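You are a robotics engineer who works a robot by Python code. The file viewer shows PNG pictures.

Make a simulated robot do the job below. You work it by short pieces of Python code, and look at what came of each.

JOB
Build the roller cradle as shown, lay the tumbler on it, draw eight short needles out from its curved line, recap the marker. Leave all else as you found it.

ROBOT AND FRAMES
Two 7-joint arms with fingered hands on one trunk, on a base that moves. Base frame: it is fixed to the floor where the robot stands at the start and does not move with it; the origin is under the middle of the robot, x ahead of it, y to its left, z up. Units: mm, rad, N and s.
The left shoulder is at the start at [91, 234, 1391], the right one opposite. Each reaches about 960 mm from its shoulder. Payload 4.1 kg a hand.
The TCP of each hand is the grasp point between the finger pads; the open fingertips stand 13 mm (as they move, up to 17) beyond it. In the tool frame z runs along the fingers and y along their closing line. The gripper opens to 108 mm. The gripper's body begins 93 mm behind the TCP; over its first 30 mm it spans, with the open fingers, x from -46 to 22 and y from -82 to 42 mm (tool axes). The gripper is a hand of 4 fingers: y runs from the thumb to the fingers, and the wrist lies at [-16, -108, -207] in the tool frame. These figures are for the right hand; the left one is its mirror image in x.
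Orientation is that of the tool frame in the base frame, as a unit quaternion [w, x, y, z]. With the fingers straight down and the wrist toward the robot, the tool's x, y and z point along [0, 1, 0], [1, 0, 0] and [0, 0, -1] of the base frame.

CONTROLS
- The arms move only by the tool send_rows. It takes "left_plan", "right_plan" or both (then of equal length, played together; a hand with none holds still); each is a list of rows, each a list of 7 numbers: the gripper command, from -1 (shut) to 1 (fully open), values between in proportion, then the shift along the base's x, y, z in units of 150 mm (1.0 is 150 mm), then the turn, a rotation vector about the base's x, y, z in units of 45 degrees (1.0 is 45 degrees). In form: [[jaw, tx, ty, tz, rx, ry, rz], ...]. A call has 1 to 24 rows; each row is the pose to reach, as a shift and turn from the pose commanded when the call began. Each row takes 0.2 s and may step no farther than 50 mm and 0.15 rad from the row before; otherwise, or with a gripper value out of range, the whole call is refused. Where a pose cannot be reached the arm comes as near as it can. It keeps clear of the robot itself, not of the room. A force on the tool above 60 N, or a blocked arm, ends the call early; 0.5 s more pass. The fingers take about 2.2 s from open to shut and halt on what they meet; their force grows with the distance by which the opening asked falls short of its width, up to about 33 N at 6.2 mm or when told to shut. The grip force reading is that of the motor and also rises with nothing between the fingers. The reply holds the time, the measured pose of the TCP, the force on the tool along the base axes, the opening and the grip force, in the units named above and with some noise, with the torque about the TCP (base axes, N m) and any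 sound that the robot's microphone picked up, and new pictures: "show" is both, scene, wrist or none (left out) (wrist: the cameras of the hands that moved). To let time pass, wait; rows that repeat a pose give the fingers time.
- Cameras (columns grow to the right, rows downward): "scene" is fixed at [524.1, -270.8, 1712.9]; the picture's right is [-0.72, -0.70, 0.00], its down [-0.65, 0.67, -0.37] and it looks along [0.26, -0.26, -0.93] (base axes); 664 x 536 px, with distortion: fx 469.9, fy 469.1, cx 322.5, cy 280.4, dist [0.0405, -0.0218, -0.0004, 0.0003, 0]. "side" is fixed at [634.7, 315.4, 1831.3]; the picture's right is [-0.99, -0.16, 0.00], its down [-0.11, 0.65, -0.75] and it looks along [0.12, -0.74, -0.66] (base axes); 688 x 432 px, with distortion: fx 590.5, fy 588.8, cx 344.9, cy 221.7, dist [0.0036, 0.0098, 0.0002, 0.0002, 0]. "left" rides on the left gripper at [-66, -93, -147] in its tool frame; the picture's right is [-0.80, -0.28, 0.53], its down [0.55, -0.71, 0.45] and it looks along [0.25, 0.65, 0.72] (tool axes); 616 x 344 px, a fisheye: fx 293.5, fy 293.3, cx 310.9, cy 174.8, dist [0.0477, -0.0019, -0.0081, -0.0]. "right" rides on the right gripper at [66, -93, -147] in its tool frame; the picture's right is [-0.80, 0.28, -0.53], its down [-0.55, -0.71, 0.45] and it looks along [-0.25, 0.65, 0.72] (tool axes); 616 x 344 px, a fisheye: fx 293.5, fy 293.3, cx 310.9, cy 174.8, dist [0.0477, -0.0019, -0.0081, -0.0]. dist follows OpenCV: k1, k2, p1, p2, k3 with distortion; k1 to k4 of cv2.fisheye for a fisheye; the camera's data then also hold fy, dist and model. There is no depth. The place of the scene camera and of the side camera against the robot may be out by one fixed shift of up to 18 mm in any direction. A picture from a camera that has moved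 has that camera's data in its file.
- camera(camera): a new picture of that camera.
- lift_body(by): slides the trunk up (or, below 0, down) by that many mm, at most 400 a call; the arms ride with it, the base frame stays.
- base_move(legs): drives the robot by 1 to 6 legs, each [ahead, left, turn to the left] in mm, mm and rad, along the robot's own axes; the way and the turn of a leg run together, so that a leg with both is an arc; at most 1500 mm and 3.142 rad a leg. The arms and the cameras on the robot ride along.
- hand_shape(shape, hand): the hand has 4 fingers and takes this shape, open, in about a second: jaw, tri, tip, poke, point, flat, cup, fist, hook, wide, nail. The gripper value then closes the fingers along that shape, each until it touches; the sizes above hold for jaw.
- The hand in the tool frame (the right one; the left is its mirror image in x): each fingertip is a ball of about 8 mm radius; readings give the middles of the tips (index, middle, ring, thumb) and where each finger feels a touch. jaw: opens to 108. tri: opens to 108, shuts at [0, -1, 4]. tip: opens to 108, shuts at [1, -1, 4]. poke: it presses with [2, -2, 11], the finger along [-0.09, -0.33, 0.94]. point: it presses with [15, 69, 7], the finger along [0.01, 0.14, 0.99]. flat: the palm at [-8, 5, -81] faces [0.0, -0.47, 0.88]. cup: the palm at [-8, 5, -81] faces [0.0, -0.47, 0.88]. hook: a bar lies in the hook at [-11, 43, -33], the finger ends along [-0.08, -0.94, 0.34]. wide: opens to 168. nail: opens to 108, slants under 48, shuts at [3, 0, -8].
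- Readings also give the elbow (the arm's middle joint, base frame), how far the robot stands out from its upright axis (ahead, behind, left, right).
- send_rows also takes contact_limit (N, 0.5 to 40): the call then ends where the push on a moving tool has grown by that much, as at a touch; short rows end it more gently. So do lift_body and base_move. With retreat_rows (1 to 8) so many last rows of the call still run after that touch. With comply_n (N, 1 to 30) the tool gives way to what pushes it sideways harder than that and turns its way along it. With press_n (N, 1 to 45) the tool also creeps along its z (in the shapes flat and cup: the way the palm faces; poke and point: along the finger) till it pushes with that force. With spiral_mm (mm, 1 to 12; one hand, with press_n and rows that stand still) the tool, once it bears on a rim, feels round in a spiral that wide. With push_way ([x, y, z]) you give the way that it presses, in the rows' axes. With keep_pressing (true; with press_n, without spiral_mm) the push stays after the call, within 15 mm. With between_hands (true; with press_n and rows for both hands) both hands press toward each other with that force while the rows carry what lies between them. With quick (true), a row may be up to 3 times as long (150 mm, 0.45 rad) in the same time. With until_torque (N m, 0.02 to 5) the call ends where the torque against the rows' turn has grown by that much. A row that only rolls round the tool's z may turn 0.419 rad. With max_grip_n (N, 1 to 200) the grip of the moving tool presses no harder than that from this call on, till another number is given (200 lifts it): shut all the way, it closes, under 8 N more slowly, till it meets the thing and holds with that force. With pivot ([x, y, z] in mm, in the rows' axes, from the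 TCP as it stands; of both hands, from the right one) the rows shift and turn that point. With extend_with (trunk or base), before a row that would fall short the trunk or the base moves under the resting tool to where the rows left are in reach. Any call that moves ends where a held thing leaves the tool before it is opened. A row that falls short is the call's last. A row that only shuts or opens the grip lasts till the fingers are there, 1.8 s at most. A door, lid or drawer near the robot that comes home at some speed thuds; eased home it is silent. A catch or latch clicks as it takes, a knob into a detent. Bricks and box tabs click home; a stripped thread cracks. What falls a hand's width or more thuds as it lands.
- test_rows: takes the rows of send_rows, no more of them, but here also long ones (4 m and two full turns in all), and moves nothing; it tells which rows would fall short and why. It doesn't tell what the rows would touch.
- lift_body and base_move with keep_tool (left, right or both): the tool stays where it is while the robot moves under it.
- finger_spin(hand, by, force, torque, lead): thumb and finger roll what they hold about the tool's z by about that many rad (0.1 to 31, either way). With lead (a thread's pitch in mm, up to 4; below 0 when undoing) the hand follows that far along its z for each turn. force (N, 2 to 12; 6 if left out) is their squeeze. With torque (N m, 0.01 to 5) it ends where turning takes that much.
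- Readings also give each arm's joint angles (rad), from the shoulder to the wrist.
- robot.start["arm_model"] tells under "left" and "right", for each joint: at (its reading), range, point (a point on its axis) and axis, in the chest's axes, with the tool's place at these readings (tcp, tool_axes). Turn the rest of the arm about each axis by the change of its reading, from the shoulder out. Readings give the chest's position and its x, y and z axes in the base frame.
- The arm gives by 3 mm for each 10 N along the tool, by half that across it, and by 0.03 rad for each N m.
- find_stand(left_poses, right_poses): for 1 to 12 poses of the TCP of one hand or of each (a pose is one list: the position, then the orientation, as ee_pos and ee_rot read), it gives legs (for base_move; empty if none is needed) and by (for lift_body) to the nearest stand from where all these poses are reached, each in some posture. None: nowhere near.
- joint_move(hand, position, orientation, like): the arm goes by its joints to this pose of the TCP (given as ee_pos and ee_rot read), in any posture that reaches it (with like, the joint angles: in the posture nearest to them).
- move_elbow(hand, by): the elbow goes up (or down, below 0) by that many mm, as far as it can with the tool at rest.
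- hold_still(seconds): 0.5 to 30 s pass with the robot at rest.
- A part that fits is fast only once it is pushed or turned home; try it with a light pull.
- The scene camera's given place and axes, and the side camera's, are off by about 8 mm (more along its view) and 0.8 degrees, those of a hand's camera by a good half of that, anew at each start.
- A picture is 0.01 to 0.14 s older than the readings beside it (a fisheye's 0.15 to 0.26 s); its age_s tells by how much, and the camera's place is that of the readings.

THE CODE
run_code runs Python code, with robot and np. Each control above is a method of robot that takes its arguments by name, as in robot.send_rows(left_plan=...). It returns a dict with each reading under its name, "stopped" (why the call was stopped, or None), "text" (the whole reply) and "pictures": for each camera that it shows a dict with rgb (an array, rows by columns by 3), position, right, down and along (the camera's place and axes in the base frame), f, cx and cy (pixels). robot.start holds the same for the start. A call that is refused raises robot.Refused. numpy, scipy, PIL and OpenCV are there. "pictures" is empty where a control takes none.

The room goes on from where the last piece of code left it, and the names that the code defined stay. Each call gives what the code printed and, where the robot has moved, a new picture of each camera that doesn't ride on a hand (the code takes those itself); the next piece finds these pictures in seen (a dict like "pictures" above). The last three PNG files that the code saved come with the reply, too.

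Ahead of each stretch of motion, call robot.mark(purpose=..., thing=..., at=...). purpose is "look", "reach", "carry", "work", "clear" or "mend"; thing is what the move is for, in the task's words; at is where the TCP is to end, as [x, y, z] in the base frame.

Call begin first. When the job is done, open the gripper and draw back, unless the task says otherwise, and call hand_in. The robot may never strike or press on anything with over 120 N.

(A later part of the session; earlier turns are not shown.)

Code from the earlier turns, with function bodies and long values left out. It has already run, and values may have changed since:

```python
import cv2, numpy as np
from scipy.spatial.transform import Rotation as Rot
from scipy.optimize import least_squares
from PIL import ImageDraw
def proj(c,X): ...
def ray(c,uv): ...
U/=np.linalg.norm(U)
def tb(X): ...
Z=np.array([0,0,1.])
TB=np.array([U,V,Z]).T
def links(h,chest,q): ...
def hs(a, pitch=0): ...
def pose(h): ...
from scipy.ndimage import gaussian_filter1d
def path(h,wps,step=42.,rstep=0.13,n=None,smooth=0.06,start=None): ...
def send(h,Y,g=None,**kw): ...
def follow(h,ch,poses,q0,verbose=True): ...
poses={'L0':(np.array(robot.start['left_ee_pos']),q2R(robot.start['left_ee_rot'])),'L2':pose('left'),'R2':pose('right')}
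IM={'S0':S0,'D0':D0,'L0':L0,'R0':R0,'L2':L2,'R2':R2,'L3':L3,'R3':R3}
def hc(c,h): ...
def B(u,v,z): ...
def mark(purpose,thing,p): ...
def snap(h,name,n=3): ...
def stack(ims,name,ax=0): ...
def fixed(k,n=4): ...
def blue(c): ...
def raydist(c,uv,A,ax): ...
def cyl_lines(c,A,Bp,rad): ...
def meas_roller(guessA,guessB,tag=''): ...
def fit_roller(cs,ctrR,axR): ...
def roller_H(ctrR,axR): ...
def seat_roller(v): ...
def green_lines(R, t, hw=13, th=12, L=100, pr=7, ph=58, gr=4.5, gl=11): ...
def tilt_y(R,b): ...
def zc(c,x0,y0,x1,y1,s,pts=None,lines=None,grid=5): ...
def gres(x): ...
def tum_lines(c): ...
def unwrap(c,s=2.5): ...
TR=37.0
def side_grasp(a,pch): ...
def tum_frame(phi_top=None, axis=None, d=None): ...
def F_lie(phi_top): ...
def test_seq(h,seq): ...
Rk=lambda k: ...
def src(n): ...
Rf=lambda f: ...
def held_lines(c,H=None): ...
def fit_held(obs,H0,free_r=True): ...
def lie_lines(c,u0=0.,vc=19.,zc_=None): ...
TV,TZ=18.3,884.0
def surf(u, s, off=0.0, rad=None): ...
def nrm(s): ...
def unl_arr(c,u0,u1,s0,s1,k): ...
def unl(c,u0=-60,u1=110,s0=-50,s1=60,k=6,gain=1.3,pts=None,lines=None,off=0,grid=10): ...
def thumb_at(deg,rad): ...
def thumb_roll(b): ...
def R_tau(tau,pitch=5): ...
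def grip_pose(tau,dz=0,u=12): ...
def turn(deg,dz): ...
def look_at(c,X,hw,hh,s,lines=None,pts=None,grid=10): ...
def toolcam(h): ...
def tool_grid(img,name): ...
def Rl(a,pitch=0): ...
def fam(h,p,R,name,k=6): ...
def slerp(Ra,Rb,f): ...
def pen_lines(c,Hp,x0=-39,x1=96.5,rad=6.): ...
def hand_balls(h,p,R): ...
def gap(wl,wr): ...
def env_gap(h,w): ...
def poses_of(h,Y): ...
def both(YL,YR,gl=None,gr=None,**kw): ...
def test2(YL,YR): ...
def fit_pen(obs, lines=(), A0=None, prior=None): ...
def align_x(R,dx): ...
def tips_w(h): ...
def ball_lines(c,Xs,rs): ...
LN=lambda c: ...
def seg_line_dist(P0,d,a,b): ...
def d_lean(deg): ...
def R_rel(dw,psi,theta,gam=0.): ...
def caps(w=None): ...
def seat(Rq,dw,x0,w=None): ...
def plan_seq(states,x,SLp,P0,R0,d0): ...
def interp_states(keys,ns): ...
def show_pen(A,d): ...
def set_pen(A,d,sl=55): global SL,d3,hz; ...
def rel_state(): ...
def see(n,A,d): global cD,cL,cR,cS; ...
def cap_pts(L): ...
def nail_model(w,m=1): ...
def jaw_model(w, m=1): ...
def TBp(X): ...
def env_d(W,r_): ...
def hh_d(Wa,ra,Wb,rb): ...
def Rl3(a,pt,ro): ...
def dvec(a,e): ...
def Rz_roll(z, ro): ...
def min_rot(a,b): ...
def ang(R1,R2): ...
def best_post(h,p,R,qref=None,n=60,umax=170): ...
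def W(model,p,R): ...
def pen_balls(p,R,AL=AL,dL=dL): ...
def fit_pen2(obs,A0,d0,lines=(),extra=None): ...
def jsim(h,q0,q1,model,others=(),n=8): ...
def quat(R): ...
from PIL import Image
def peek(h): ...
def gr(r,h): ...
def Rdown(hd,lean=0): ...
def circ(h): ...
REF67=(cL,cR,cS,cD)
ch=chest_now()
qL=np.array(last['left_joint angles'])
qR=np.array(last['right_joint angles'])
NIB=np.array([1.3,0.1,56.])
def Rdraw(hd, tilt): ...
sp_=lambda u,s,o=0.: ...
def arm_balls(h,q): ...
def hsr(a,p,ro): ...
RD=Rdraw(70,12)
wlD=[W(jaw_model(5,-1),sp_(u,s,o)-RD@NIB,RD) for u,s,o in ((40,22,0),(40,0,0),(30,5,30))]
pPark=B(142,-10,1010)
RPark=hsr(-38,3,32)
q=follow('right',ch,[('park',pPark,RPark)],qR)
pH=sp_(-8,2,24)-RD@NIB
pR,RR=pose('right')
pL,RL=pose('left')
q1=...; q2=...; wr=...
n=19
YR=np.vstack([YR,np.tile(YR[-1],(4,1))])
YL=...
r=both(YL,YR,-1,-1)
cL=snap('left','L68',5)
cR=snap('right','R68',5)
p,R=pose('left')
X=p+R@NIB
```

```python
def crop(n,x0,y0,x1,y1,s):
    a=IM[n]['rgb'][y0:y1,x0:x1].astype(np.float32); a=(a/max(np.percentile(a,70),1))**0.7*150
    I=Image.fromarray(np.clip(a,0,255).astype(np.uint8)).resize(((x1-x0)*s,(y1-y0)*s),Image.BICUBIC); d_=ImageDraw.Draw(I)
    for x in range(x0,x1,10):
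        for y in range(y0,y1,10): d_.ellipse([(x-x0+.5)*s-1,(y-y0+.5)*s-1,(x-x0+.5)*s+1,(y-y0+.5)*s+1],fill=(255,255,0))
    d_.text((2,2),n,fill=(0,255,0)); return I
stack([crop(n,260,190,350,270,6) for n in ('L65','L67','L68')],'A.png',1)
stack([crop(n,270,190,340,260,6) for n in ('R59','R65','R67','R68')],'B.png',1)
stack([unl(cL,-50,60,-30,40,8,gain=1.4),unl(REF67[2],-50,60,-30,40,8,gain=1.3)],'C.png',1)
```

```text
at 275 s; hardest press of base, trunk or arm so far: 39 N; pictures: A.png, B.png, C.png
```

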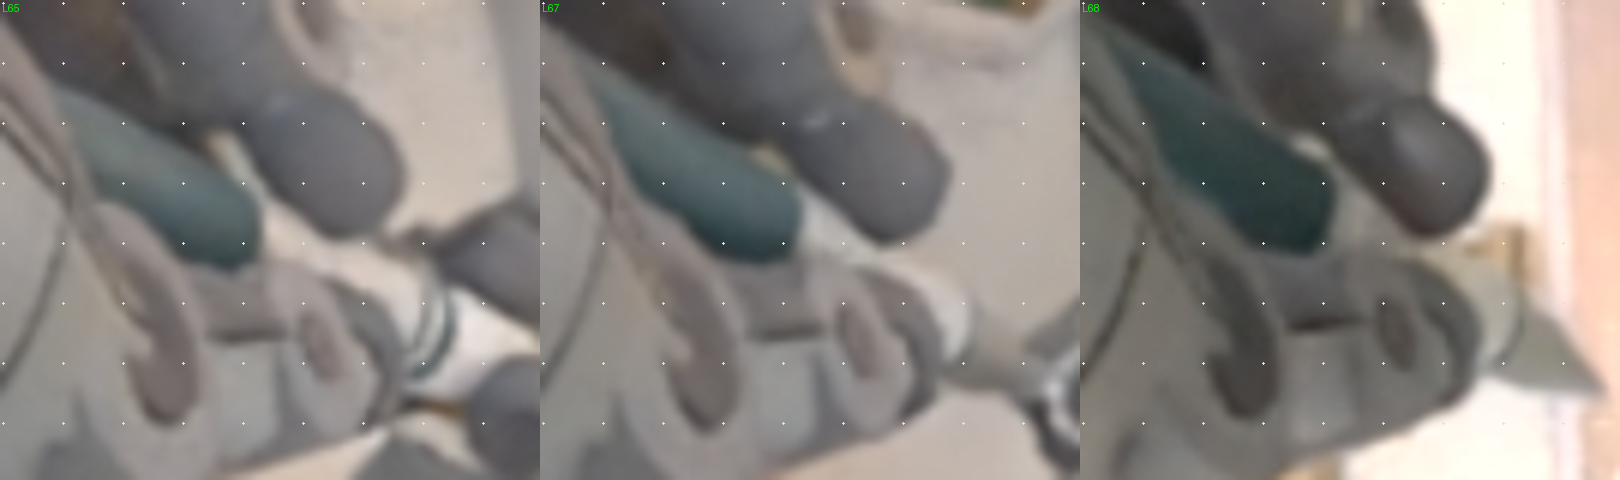

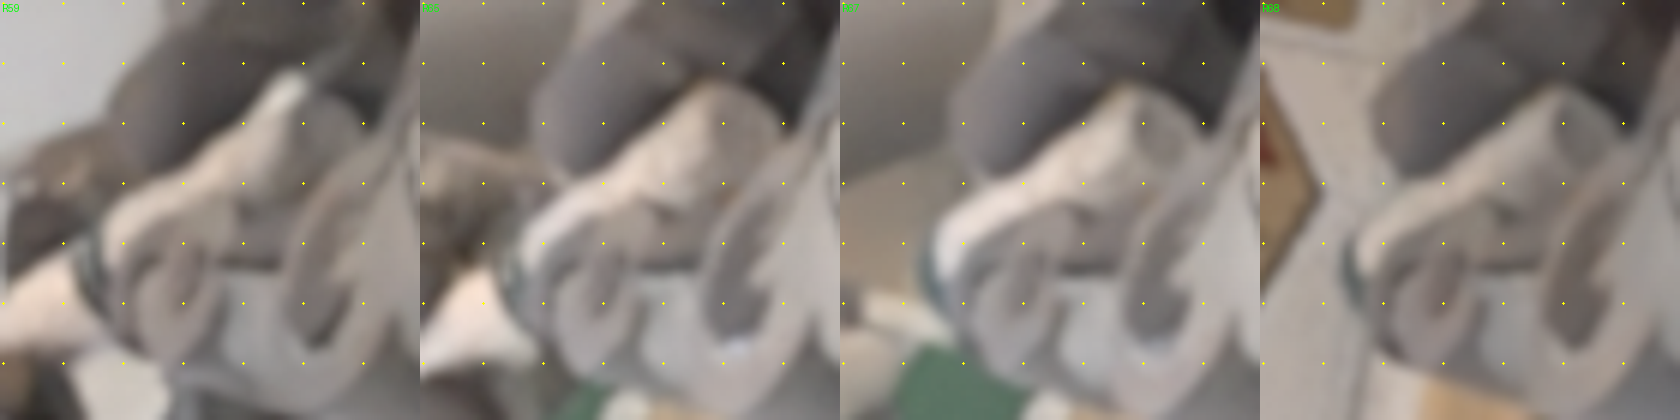

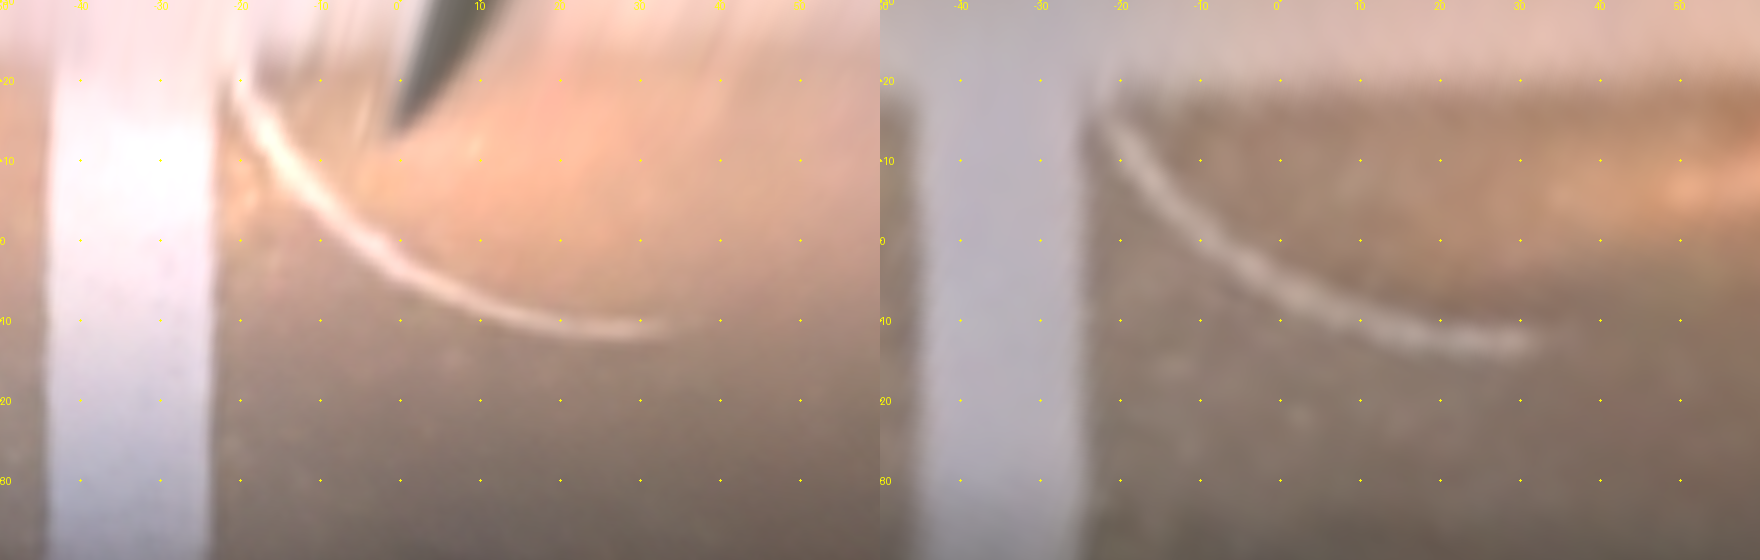

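```python
from scipy.ndimage import gaussian_filter, map_coordinates
def nib_tool(c,uv,z=57.,pr=None):
    p,R=pose('left') if pr is None else pr; o=R.T@(c['position']-p); e=R.T@ray(c,uv); return o+e*(z-o[2])/e[2]
NIBPX=np.array([346.6,254.6]); print(nib_tool(cL,NIBPX),nib_tool(cL,NIBPX,55),nib_tool(cL,NIBPX,59))
def trace(c,guess,k=4,hw=3.5):
    u0,u1,s0,s1=-40,55,-30,35; a=unl_arr(c,u0,u1,s0,s1,k)[...,2]; a=gaussian_filter(a,1.5)-gaussian_filter(a,10)
    out=[]; t=np.gradient(guess,axis=0); t/=np.linalg.norm(t,axis=1)[:,None]; nn=np.c_[-t[:,1],t[:,0]]; o=np.linspace(-hw,hw,57)
    for g,n_ in zip(guess,nn):
        P=g+o[:,None]*n_; v=map_coordinates(a,[(P[:,1]-s0)*k,(P[:,0]-u0)*k],order=1); i=v.argmax(); out.append(np.r_[P[i],v[i]])
    return np.array(out)
G=np.array([(-20,-19),(-16,-12),(-10,-4.5),(-4,0.3),(0,3),(10,7.7),(20,10.3),(28,11),(33,11)],float)
from scipy.interpolate import splprep, splev
def resample(G,n=60,s=0.5):
    tck,_=splprep(G.T,s=s); P=np.array(splev(np.linspace(0,1,400),tck)).T; a=np.r_[0,np.cumsum(np.linalg.norm(np.diff(P,axis=0),axis=1))]
    aa=np.linspace(0,a[-1],n); return np.c_[np.interp(aa,a,P[:,0]),np.interp(aa,a,P[:,1])],aa
G2,aa=resample(G); T_=trace(cL,G2); CUR,CA=resample(T_[:,:2],200,s=len(T_)*0.04); print(CA[-1],T_[::6].round(1))
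def needles(CUR,CA,arcs=np.linspace(14,58.5,8),L=13.,an=52):
    out=[]
    for i,a in enumerate(arcs):
        P=np.array([np.interp(a,CA,CUR[:,k]) for k in (0,1)]); t=np.array([np.interp(a+3,CA,CUR[:,k])-np.interp(a-3,CA,CUR[:,k]) for k in (0,1)]); th=np.arctan2(t[1],t[0])+np.radians(an if i%2==0 else -an-4)
        out.append((P,P+L*np.array([np.cos(th),np.sin(th)])))
    return out
ND=needles(CUR,CA)
for a,b in ND: print(a.round(1),b.round(1))
unl(cL,-50,60,-30,40,10,gain=1.3,lines=[CUR]+[np.array(n_) for n_ in ND]).save('A.png')
```

```text
[ 0.85270627 -0.83607554 57.        ] [ 0.16916335 -1.75225896 55.        ] [ 1.53624919  0.08010788 59.        ]
64.76095476123088 [[-19.8 -19.1  19.4]
 [-16.6 -13.4  30.2]
 [-12.9  -8.   22. ]
 [ -8.4  -3.3  18.5]
 [ -3.2   0.7  27.6]
 [  2.2   4.5  22.4]
 [  8.2   7.2  16.3]
 [ 14.5   9.3  19.7]
 [ 20.9  10.8  12.6]
 [ 27.5  11.2  16.3]]
[-12.3  -7.4] [-14.9   5.3]
[-7.9 -2.8] [ 4.8 -5.8]
[-2.9  1.2] [-2.4 14.2]
[2.4 4.6] [14.  -1.3]
[8.2 7.3] [11.8 19.8]
[14.2  9.3] [24.   0.8]
[20.4 10.6] [26.9 21.9]
[26.8 11.1] [34.2  0.5]
at 275 s; hardest press of base, trunk or arm so far: 39 N; pictures: A.png
```

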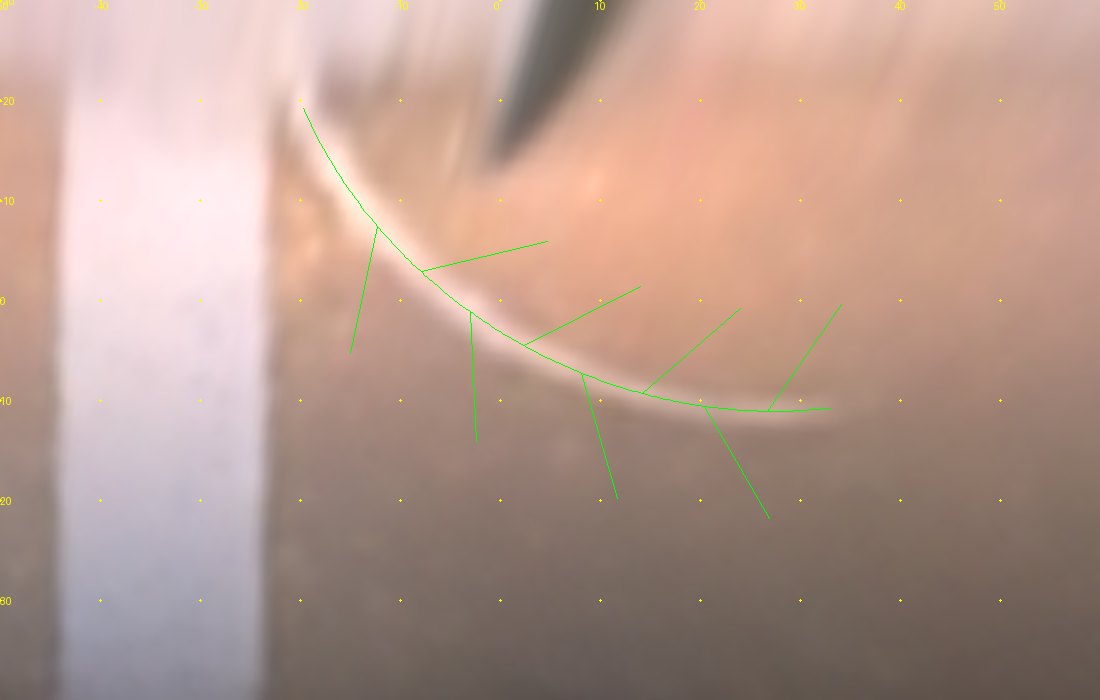

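```python
ARCS=np.linspace(13.5,60,8); ND=needles(CUR,CA,ARCS); CUR0,CA0=CUR.copy(),CA.copy()
NIB=nib_tool(cL,NIBPX,57.); p,R=pose('left'); ZT=R[:,2].copy()
tgt=sp_(*ND[0][0])-ZT*6; dp=tgt-(p+R@NIB); print(TB.T@dp)
mark('work','first needle',p+dp)
Y=np.array([np.r_[dp*t,0,0,0] for t in (0.15,0.45,0.75,0.95,1,1)])
r=send('left',Y,-1,max_grip_n=6.5,contact_limit=3); gr(r,'left')
cL=snap('left','L69',5); p,R=pose('left'); X=p+R@NIB
stack([crop(n,260,190,350,270,6) for n in ('L67','L68','L69')],'A.png',1)
zc(cL,310,205,390,285,12,pts=np.vstack([proj(cL,[X,X+ZT*6]),[NIBPX]]),lines=[proj(cL,surf(*CUR.T))],grid=5).save('L.png')
```

```text
[ -3.62070259  11.39209336 -17.58933761]
t 277.8 stopped: None
  left tcp [-11.5  13.4 981.3] y [0.941 0.332 0.07 ] z [ 0.002  0.2   -0.98 ] F [-0.6  0.6  1.1] M [0.01 0.01 0.  ] w 4.5 gf 6.4 el [-409.  108. 1256.] q [1.27, 0.73, -1.74, 2.28, 0.28, -1.15, 1.32]
   ['left_touch: [[-5.7, 3.9, 3.6], [5.7, 5.8, 4.1], -, [-0.3, -5.9, 2.5]]', 'right_touch: [[4.1, 5.4, 3.9], [-5.9, 4.6, 5.2], -, [-0.5, -5.8, 3.7]]', "left joints allow a turn about the tool's z of: [1.222, -1.571]", 'hardest press of base, trunk or arm so far: 39 N', 'stops so far: 3']
277.8 left w 4.5 gf 6.4 [[-9.3, 6.0, 4.2], [10.4, 8.7, 4.7], [27.0, -3.9, -71.1], [-0.6, -10.9, 1.9]] [[-5.7, 3.9, 3.6], [5.7, 5.8, 4.1], None, [-0.3, -5.9, 2.5]]
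at 278 s; hardest press of base, trunk or arm so far: 39 N; pictures: scene, side, A.png, L.png
```

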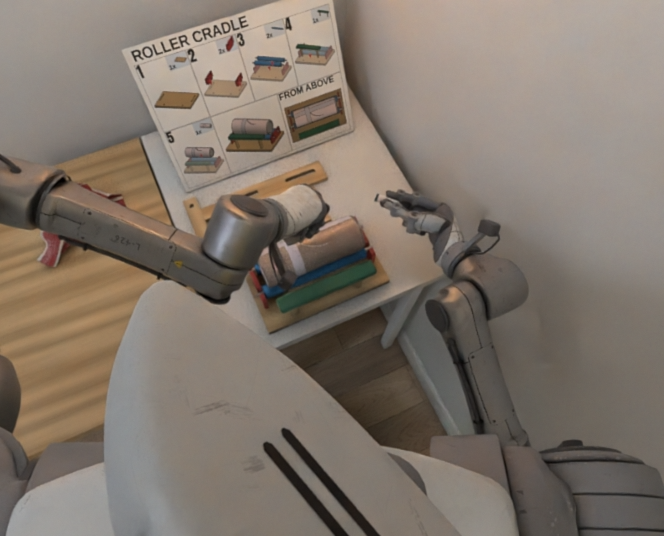

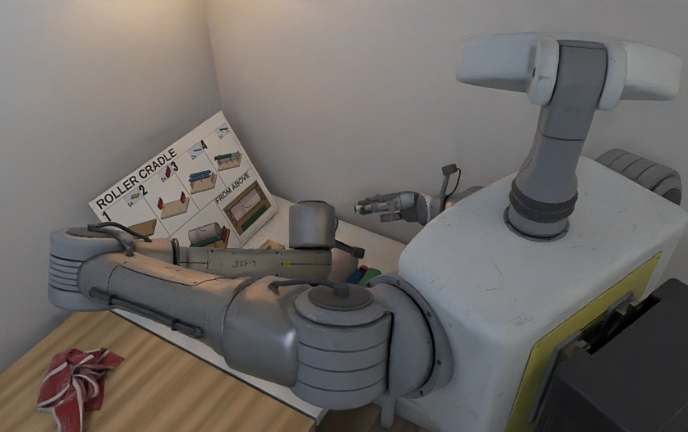

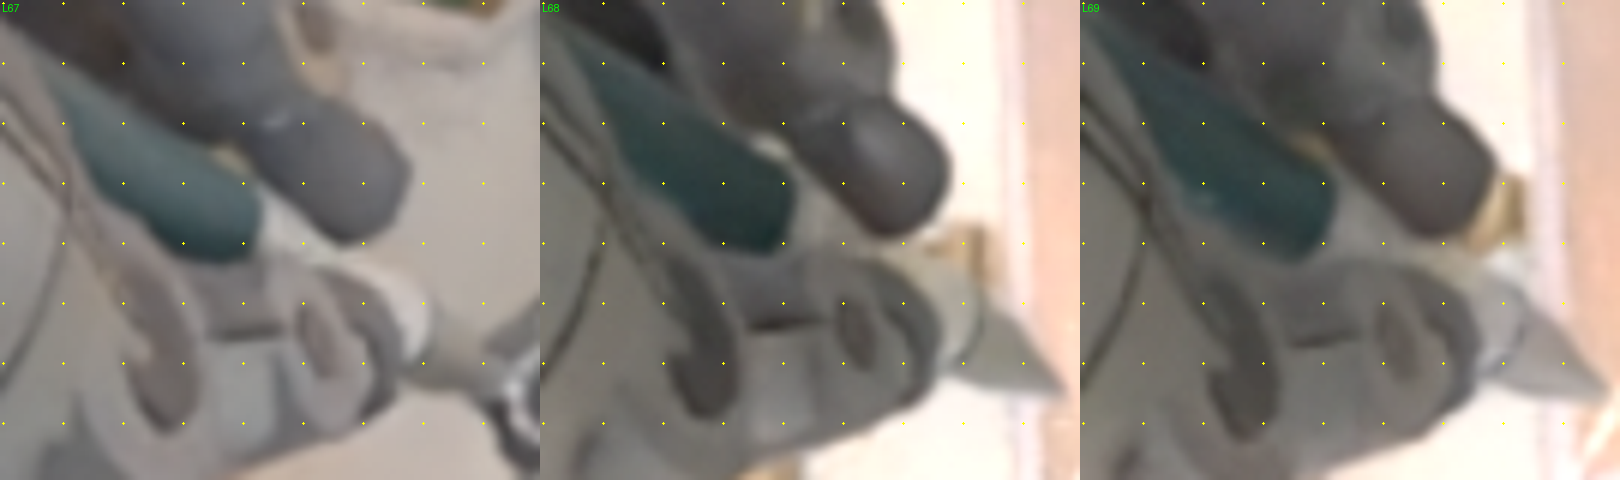

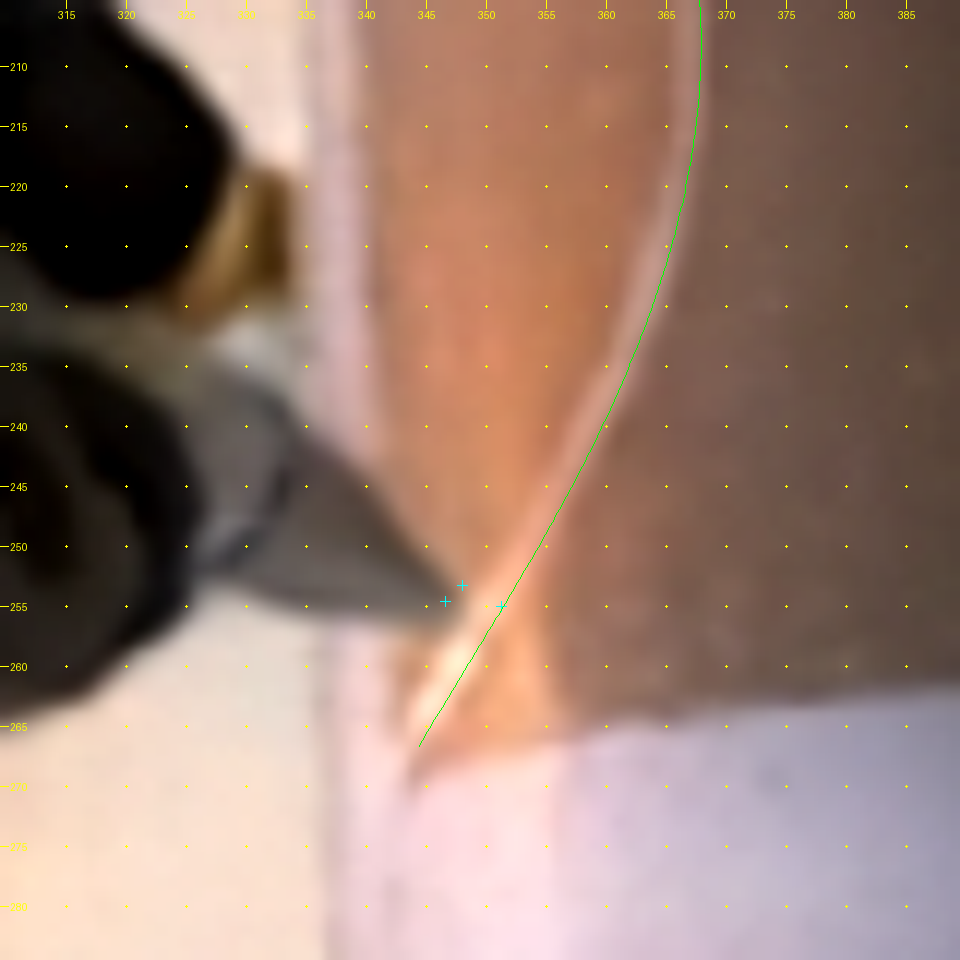

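```python
def us_of(X):
    t=tb(X); return np.array([t[0],TR*np.arctan2(TV-t[1],t[2]-TZ)]),np.hypot(t[1]-TV,t[2]-TZ)-TR
def hit(X,e):
    t=0.
    for _ in range(8):
        q,h_=us_of(X+e*t); t+=h_/max(-nrm(q[1])@e,0.2)
    return us_of(X+e*t)[0],t
for n in ('L65','L66','L67','L68','L69'):
    c=hc(IM[n],'left'); p,R=poses[n]; print(n,(R.T@(c['position']-p)).round(1),nib_tool(c,NIBPX,57,(p,R)).round(1))
DN=233.6
def register(c):
    T_=trace(c,CUR0[10:-6:3],hw=3.5); P=T_[:,:2]; G=CUR0[10:-6:3]; w=np.clip(T_[:,2],0,15)/15
    t=np.gradient(G,axis=0); t/=np.linalg.norm(t,axis=1)[:,None]; nn=np.c_[-t[:,1],t[:,0]]; o=((P-G)*nn).sum(1)
    # band edge gives the shift in u
    k=4; a=unl_arr(c,-32,-14,8,24,k)[...,2].mean(0); g=-np.gradient(gaussian_filter1d(a,2)); i=g.argmax(); ue=-32+(np.arange(len(g))[i-4:i+5]*g[i-4:i+5]).sum()/g[i-4:i+5].sum()/k
    return P,o,nn,w,ue
UE0=register(hc(IM['L68'],'left'))[4]; print('edge',UE0)
def shift_of(c):
    P,o,nn,w,ue=register(c); s=least_squares(lambda x:np.r_[(nn@x-o)*w/0.3,(x[0]-(ue-UE0))/0.1],[0,0],loss='soft_l1'); return s.x
def aim(c,px):
    X=c['position']+ray(c,px)*DN; q,t=hit(X,ZT); sh=shift_of(c); print('nib lands at',(q-sh).round(1),'in',round(t,1),'shift',sh.round(1)); return X,q,t,sh
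X,q,t,sh=aim(cL,(347.4,255.6)); print(ND[0][0])
```

```text
L65 [ -69.8  -95.7 -146.4] [-1.1 -2.4 57. ]
L66 [ -69.7  -96.3 -145.4] [-1.8 -2.9 57. ]
L67 [ -68.5  -96.4 -147. ] [ 0.  -2.4 57. ]
L68 [ -68.7  -94.1 -146.6] [ 0.9 -0.8 57. ]
L69 [ -67.2  -95.1 -146.8] [ 2.4 -1.2 57. ]
edge -23.70073627118026
nib lands at [-15.2  -8. ] in 6.5 shift [ 0.7 -0.6]
[-12.58761908  -7.76327843]
at 278 s; hardest press of base, trunk or arm so far: 39 N; pictures: none, as the robot has not moved
```

```python
DN=234.4
def touch(i,X,sh,fast,slow=0.6,n=13,cl=1.2):
    S=sp_(*(ND[i][0]+sh)); v=S-X; t=v@ZT; lat=v-ZT*t
    zs=np.r_[fast*0.5,fast,fast+slow*np.arange(1,n+1)]; Y=np.array([np.r_[lat*(0.7 if k==0 else 1)+ZT*z,0,0,0] for k,z in enumerate(zs)])
    p0=pose('left')[0]; r=send('left',Y,-1,contact_limit=cl); print('expected',round(t,1),'went',round((pose('left')[0]-p0)@ZT,1),'F along pen',round(-np.array(r['left_force'])@ZT,1)); return r
X,q,t,sh=aim(cL,(347.4,255.6))
r=touch(0,X,sh,3.0); gr(r,'left')
cL=snap('left','L70',5)
zc(cL,310,215,390,285,12,pts=[(347.4,255.6)],grid=5).save('L.png')
X,q,t,sh=aim(cL,(347.4,255.6))
```

```text
nib lands at [-14.9  -8.3] in 5.9 shift [ 0.7 -0.6]
t 278.9 stopped: stopped in row 3 (left hand): the force on the tool changed by as much as was asked; the commanded pose now lies on the row's line, as far along as the tool got
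  left tcp [ -9.6  15.2 979.3] y [0.941 0.332 0.07 ] z [ 0.002  0.2   -0.98 ] F [ 0.6 -0.5  0.5] M [-0.05  0.02  0.  ] w 4.7 gf 7.0 el [-411.  110. 1254.] q [1.26, 0.73, -1.74, 2.27, 0.28, -1.15, 1.31]
   ['left_touch: [[-5.3, 3.8, 4.4], [5.8, 5.9, 3.0], -, [-0.7, -5.3, 2.6]]', 'right_touch: [[3.7, 5.8, 4.1], [-5.6, 5.5, 4.8], -, [-0.8, -6.0, 4.3]]', "left joints allow a turn about the tool's z of: [1.222, -1.571]", 'hardest press of base, trunk or arm so far: 39 N', 'stops so far: 3', "stopped in row 3 (left hand): the force on the tool changed by as much as was asked; the commanded pose now lies on the row's line, as far along as the tool got"]
expected 5.7 went 2.3 F along pen 0.6
278.9 left w 4.7 gf 7.0 [[-9.3, 6.0, 4.2], [10.4, 8.7, 4.7], [27.0, -3.9, -71.1], [-0.6, -10.9, 1.9]] [[-5.3, 3.8, 4.4], [5.8, 5.9, 3.0], None, [-0.7, -5.3, 2.6]]
nib lands at [-13.1  -8.2] in 4.0 shift [0.5 0.6]
at 279 s; hardest press of base, trunk or arm so far: 39 N; pictures: scene, side, L.png
```

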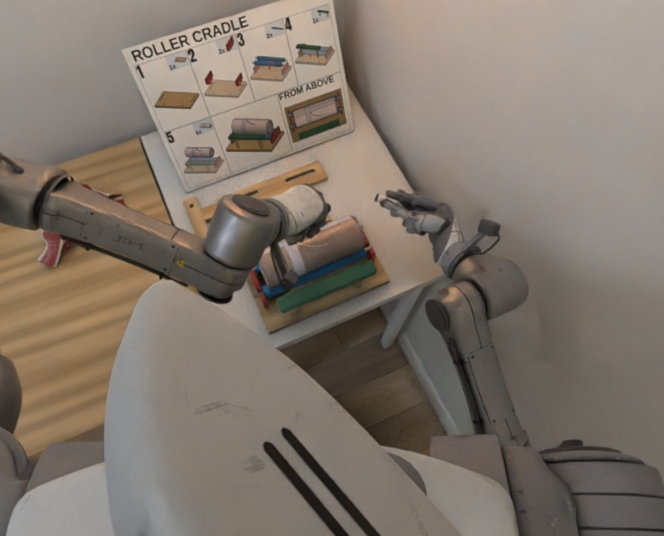

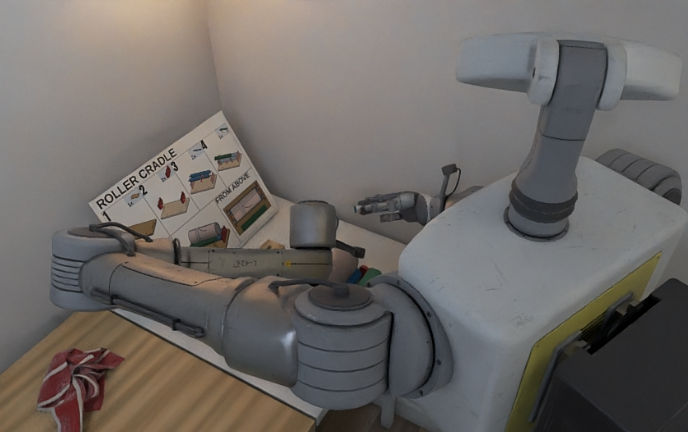

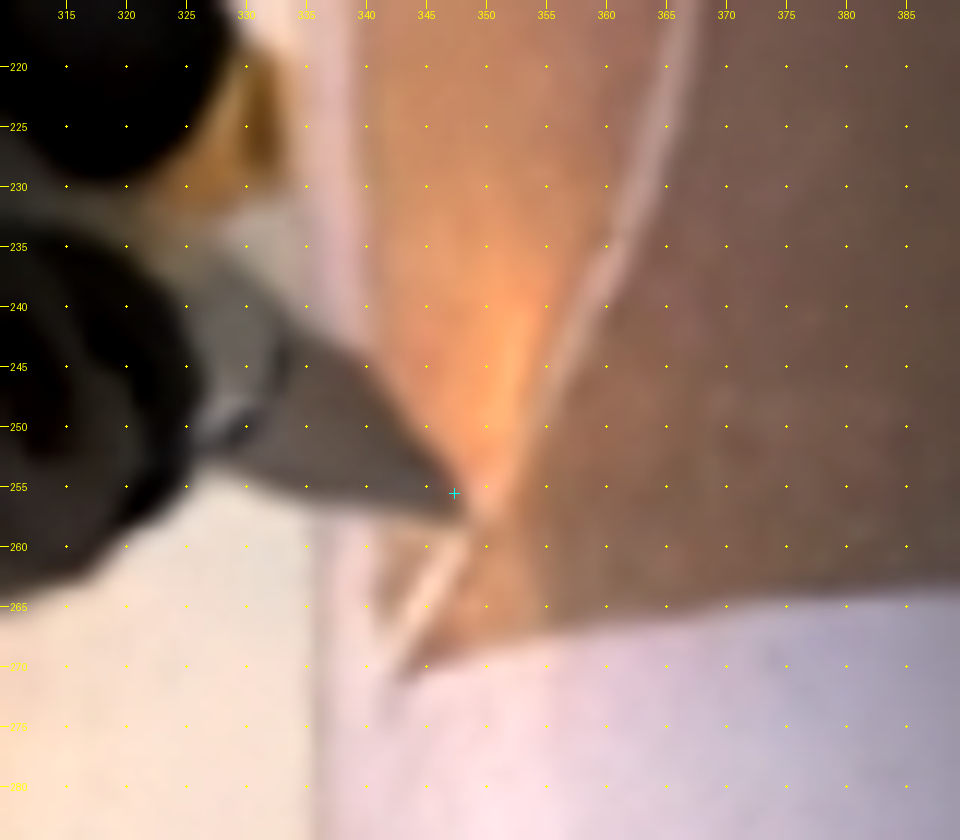

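```python
DN=238.5
X,q,t,sh=aim(cL,(348,257))
def stroke(i,q0,L=14.,n=10,pn=1.5,lead=2):
    e=ND[i][1]-ND[i][0]; e/=np.linalg.norm(e); S0=sp_(*q0)
    Y=np.array([np.zeros(6)]*lead+[np.r_[sp_(*(q0+e*L*k/n))-S0,0,0,0] for k in range(1,n+1)])
    p0=pose('left')[0]; r=send('left',Y,-1,press_n=pn); dz=(pose('left')[0]-p0-Y[-1,:3])@ZT; print('crept',round(dz,1),'F along pen',round(-np.array(r['left_force'])@ZT,1),r.get('heard')); return r,q0+e*L
def hop(q_end,q_next,h=4.0,h2=None):
    h2=h if h2 is None else h2
    S0=sp_(*q_end); pts=[-ZT*2.5,-ZT*(h+1)]+[sp_(*(q_end+(q_next-q_end)*t))-S0-ZT*hh for t,hh in ((0.3,h+2),(0.7,h+2),(0.97,h2+0.7),(1,h2))]
    return send('left',np.array([np.r_[v,0,0,0] for v in pts]),-1)
r,qe=stroke(0,q); cE=snap('left','L71',1)
r=hop(qe,ND[1][0]+sh,5.0); gr(r,'left')
cL=snap('left','L72',5)
stack([zc(cE,310,225,380,295,11,grid=5),zc(cL,310,225,380,295,11,grid=5)],'L.png',1)
unl(cL,-40,50,-25,35,10,gain=1.3,pts=[ND[0][0]+sh,ND[0][1]+sh]).save('A.png')
```

```text
nib lands at [-13.1  -9.8] in 0.7 shift [0.5 0.6]
t 281.8 stopped: None
  left tcp [-12.    0.8 977.3] y [0.94  0.333 0.07 ] z [ 0.001  0.204 -0.979] F [0.1 0.1 1.5] M [ 0.09 -0.01 -0.05] w 4.8 gf 6.7 el [-404.  107. 1247.] q [1.25, 0.71, -1.74, 2.3, 0.26, -1.2, 1.33]
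   ['left_touch: [[-5.2, 4.0, 3.2], [5.9, 5.1, 8.0], -, [-0.3, -4.6, 3.3]]', 'right_touch: [[4.6, 5.5, 3.2], [-6.6, 5.6, 4.6], -, [-1.5, -6.3, 4.3]]', "left joints allow a turn about the tool's z of: [1.396, -1.571]", 'hardest press of base, trunk or arm so far: 39 N', 'stops so far: 3']
crept 2.7 F along pen 1.4 None
t 283.5 stopped: None
  left tcp [ -4.3   6.9 982.7] y [0.941 0.332 0.068] z [-0.     0.201 -0.98 ] F [ 0.   0.  -0.8] M [-0.03 -0.01 -0.01] w 4.8 gf 5.9 el [-402.  110. 1252.] q [1.26, 0.71, -1.73, 2.28, 0.29, -1.18, 1.32]
   ['left_touch: [[-5.5, 4.1, 3.7], [6.0, 4.7, 4.5], -, [-0.1, -5.1, 3.0]]', 'right_touch: [[3.7, 6.7, 4.1], [-6.2, 4.5, 4.6], -, [-0.1, -6.1, 4.1]]', "left joints allow a turn about the tool's z of: [1.222, -1.571]", 'hardest press of base, trunk or arm so far: 39 N', 'stops so far: 3']
283.5 left w 4.8 gf 5.9 [[-9.3, 6.0, 4.2], [10.4, 8.7, 4.7], [27.0, -3.9, -71.1], [-0.6, -10.9, 1.9]] [[-5.5, 4.1, 3.7], [6.0, 4.7, 4.5], None, [-0.1, -5.1, 3.0]]
at 284 s; hardest press of base, trunk or arm so far: 39 N; pictures: scene, side, L.png, A.png
```

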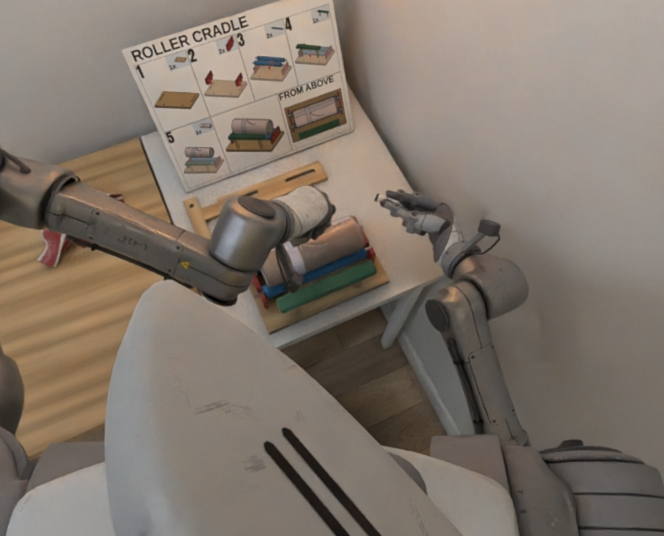

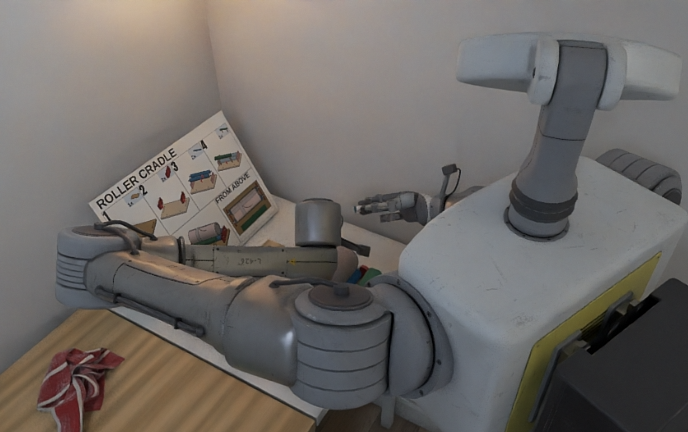

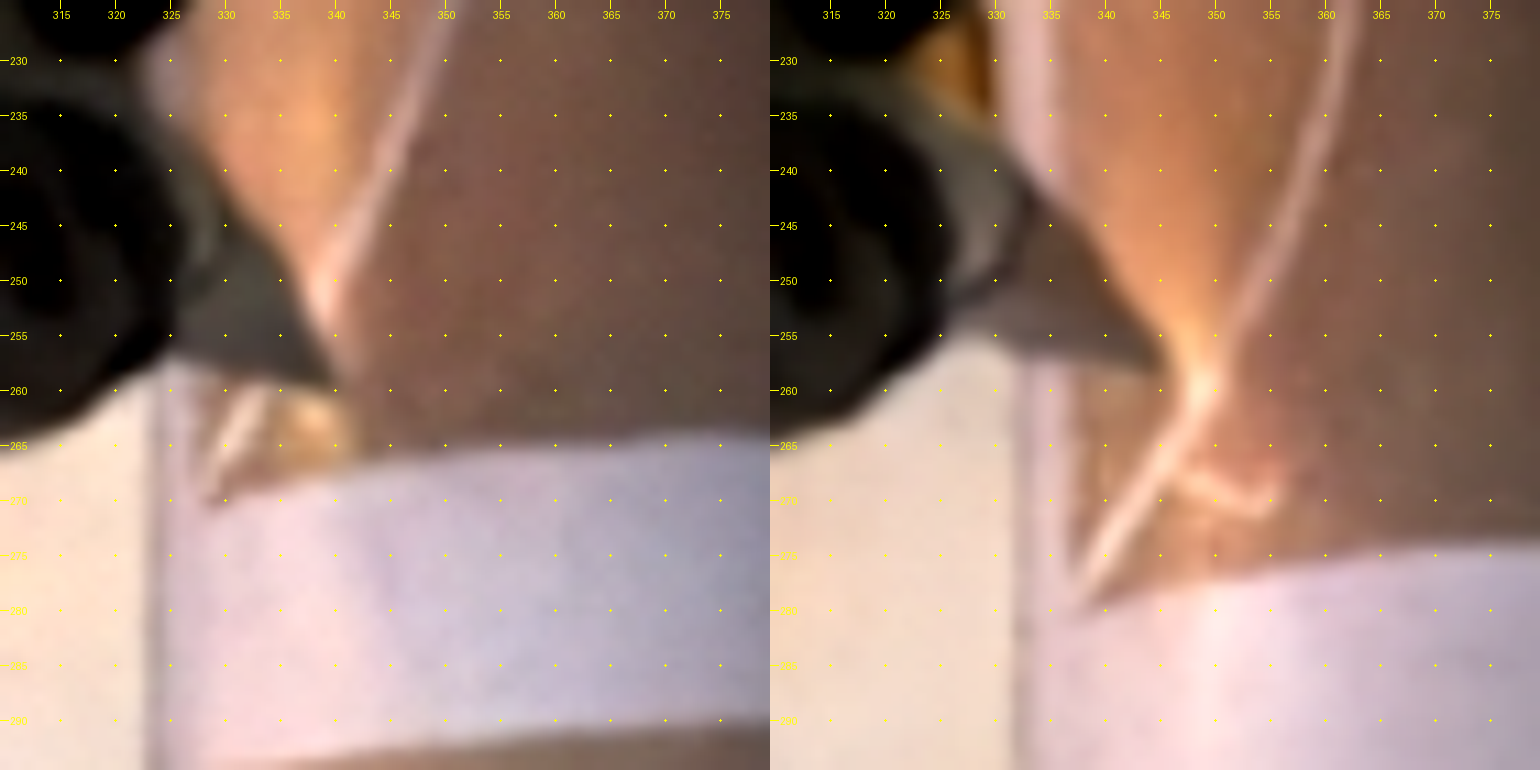

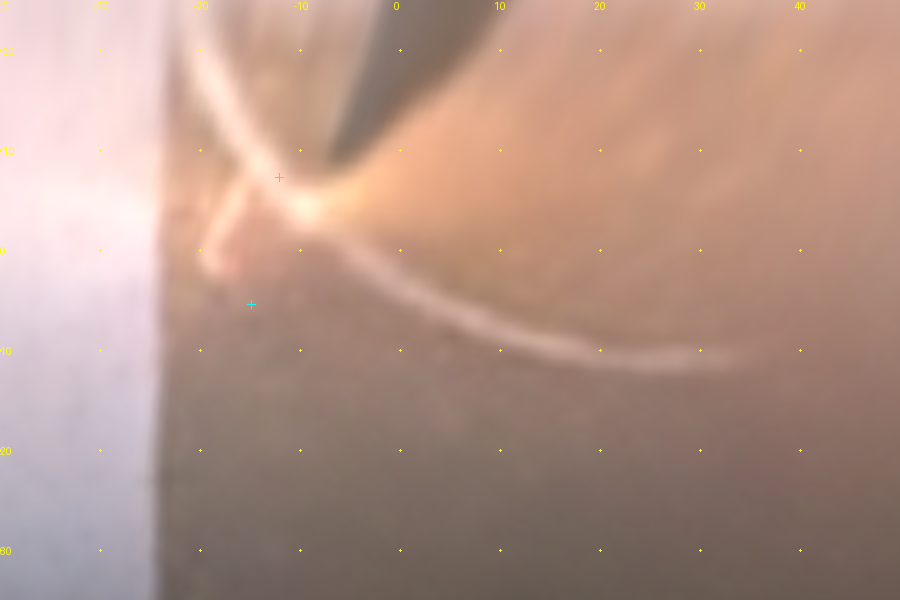

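```python
def nibmove(X,pts,tilts):
    # pts: nib shifts (base), tilts: degrees about U relative to now
    p,R=pose('left'); a=R@np.array([0.5,-0.5,61.]); Y=[]
    for v,tl in zip(pts,tilts):
        rv=U*np.radians(tl); Y.append(np.r_[v+a-Rot.from_rotvec(rv).apply(a),rv])
    return np.array(Y)
X,q,t,sh=aim(cL,(344.8,258.2))
ZT2=Rot.from_rotvec(U*np.radians(-9)).apply(ZT)
v=sp_(*(ND[1][0]+sh))-ZT2*3.5-X; print(TB.T@v)
mark('work','second needle',pose('left')[0]+v)
r=send('left',nibmove(X,[v*t for t in (0.15,0.45,0.8,1,1)],[-9*t for t in (0.15,0.45,0.8,1,1)]),-1,max_grip_n=7.5); ZT=ZT2
cL=snap('left','L73',5); zc(cL,320,235,375,285,16,grid=5).save('L.png'); gr(r,'left')
```

```text
nib lands at [-8.3 -5.5] in 5.0 shift [-0.6 -0.2]
[ 0.31996743 -1.70424164 -1.09492368]
t 285.0 stopped: None
  left tcp [ -3.3  13.6 982.3] y [0.939 0.342 0.018] z [ 0.002  0.046 -0.999] F [-0.4  0.1 -0.1] M [0.01 0.01 0.01] w 3.9 gf 7.5 el [-420.  113. 1263.] q [1.27, 0.76, -1.68, 2.23, 0.46, -1.0, 1.28]
   ['left_touch: [[-4.9, 4.4, 4.3], [6.3, 5.7, 3.9], -, [-0.8, -5.1, 3.4]]', 'right_touch: [[4.4, 5.6, 3.9], [-5.7, 4.8, 5.1], -, [-1.0, -5.6, 2.4]]', "left joints allow a turn about the tool's z of: [0.873, -1.745]", 'hardest press of base, trunk or arm so far: 39 N', 'stops so far: 3']
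285.0 left w 3.9 gf 7.5 [[-9.3, 6.0, 4.2], [10.4, 8.7, 4.7], [27.0, -3.9, -71.1], [-0.6, -10.9, 1.9]] [[-4.9, 4.4, 4.3], [6.3, 5.7, 3.9], None, [-0.8, -5.1, 3.4]]
at 285 s; hardest press of base, trunk or arm so far: 39 N; pictures: scene, side, L.png
```

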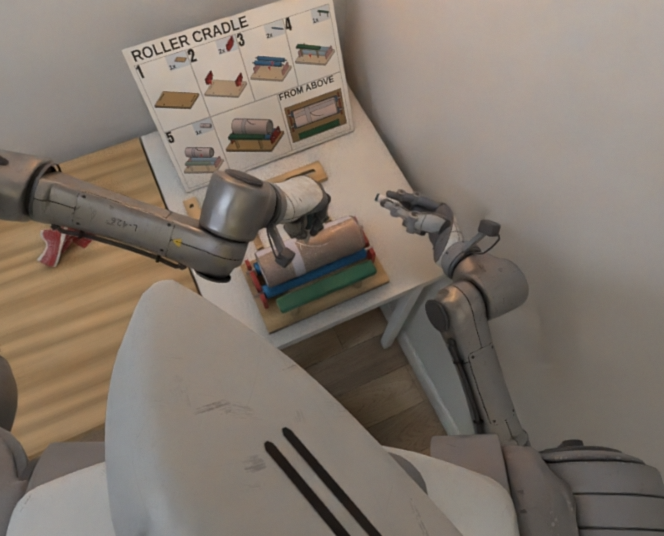

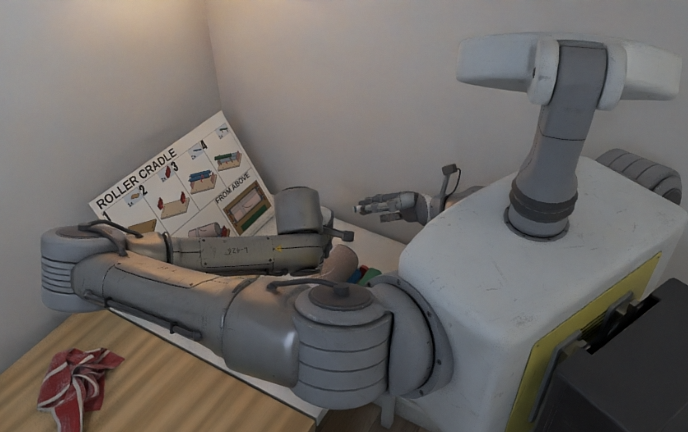

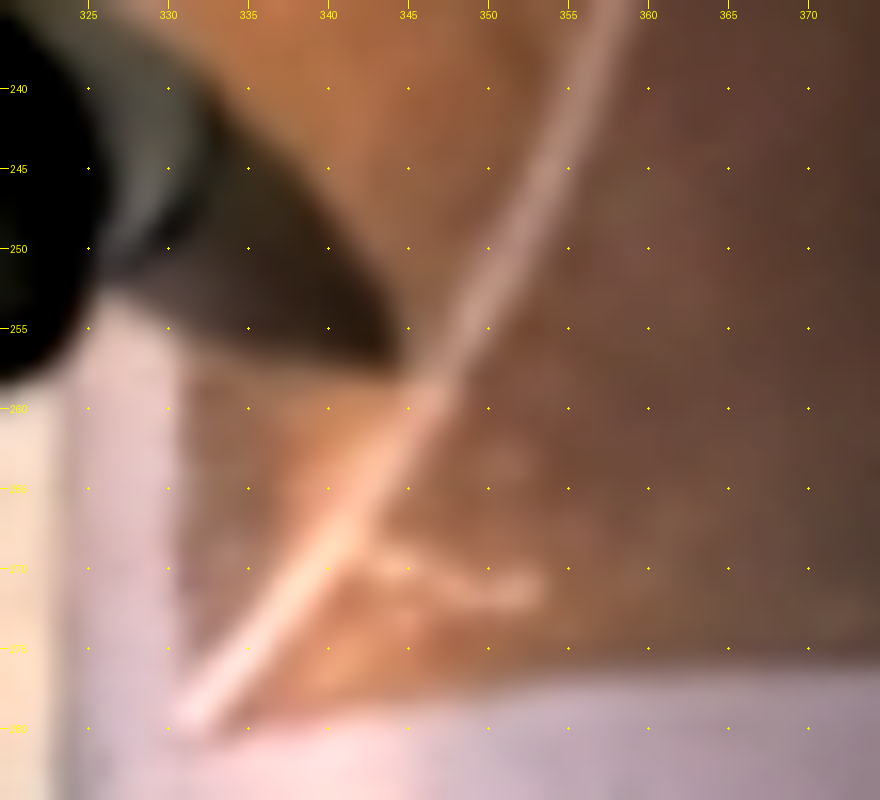

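```python
def needle(i,px,nxt,name,L=14.5,pn=1.3,h=4.5):
    global cL,cT,cE,sh
    X,q,t,sh=aim(cL,px); print('target',ND[i][0].round(1))
    r=touch(i,X,sh,max(0.6,t-2.2),slow=0.55,n=10,cl=1.0)
    cT=snap('left',name+'t',1)
    if not r['stopped']: print('no touch'); return None
    r,qe=stroke(i,ND[i][0]+sh,L=L,pn=pn); cE=snap('left',name+'e',1)
    if nxt is not None:
        mark('work','needle',pose('left')[0]+sp_(*(ND[nxt][0]+sh))-sp_(*qe)); r=hop(qe,ND[nxt][0]+sh,h)
    gr(r,'left'); cL=snap('left',name,5)
    stack([zc(cT,325,238,365,278,14,grid=5),zc(cE,325,238,365,278,14,grid=5),zc(cL,325,238,365,278,14,grid=5)],'L.png',1)
    sh=shift_of(cL); unl(cL,-30,50,-22,32,12,gain=1.5,pts=[n_[k]+sh for n_ in ND for k in (0,1)],grid=0).save('A.png'); return qe
qe=needle(1,(345.3,258.3),3,'L74')
```

```text
nib lands at [-6.5 -2.2] in 1.6 shift [-1.7  1. ]
target [-8.  -2.9]
t 287.2 stopped: stopped in row 8 (left hand): the force on the tool changed by as much as was asked; the commanded pose now lies on the row's line, as far along as the tool got
  left tcp [ -5.6  15.4 980.2] y [0.94  0.34  0.018] z [ 0.002  0.046 -0.999] F [0.2 0.6 0.4] M [0.04 0.   0.03] w 3.9 gf 7.6 el [-421.  108. 1266.] q [1.26, 0.77, -1.68, 2.24, 0.45, -1.0, 1.28]
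   ['left_touch: [[-4.8, 4.4, 4.2], [6.1, 6.4, 5.6], -, [-0.3, -5.2, 3.3]]', 'right_touch: [[4.7, 4.6, 4.1], [-6.3, 4.7, 4.8], -, [-1.2, -6.3, 2.7]]', "left joints allow a turn about the tool's z of: [0.873, -1.745]", 'hardest press of base, trunk or arm so far: 39 N', 'stops so far: 3', "stopped in row 8 (left hand): the force on the tool changed by as much as was asked; the commanded pose now lies on the row's line, as far along as the tool got"]
expected 1.6 went 2.2 F along pen 0.4
t 290.1 stopped: None
  left tcp [  7.4  17.7 980.7] y [0.94  0.34  0.016] z [ 0.     0.045 -0.999] F [-0.2  0.   1.4] M [0.02 0.02 0.03] w 3.7 gf 7.3 el [-409.  111. 1261.] q [1.28, 0.74, -1.67, 2.2, 0.47, -1.0, 1.27]
   ['left_touch: [[-4.9, 3.8, 3.6], [6.2, 5.9, 4.3], -, [-0.2, -4.7, 2.6]]', 'right_touch: [[5.5, 6.5, 4.1], [-4.7, 5.3, 5.3], -, [-0.6, -5.3, 3.1]]', "left joints allow a turn about the tool's z of: [0.873, -1.745]", 'hardest press of base, trunk or arm so far: 39 N', 'stops so far: 3']
crept -0.9 F along pen 1.4 None
t 291.8 stopped: None
  left tcp [  5.7   6.9 984.7] y [0.939 0.342 0.018] z [ 0.002  0.046 -0.999] F [-0.9 -0.2  0.5] M [-0.01  0.01  0.  ] w 3.7 gf 7.7 el [-409.  111. 1261.] q [1.27, 0.73, -1.66, 2.23, 0.47, -1.03, 1.28]
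   ['left_touch: [[-5.3, 3.7, 4.0], [6.0, 6.0, 4.3], -, [-0.2, -5.3, 2.9]]', 'right_touch: [[5.3, 6.3, 4.3], [-5.1, 4.7, 5.4], -, [-0.3, -6.1, 3.7]]', "left joints allow a turn about the tool's z of: [0.873, -1.745]", 'hardest press of base, trunk or arm so far: 39 N', 'stops so far: 3']
291.8 left w 3.7 gf 7.7 [[-9.3, 6.0, 4.2], [10.4, 8.7, 4.7], [27.0, -3.9, -71.1], [-0.6, -10.9, 1.9]] [[-5.3, 3.7, 4.0], [6.0, 6.0, 4.3], None, [-0.2, -5.3, 2.9]]
at 292 s; hardest press of base, trunk or arm so far: 39 N; pictures: scene, side, L.png, A.png
```

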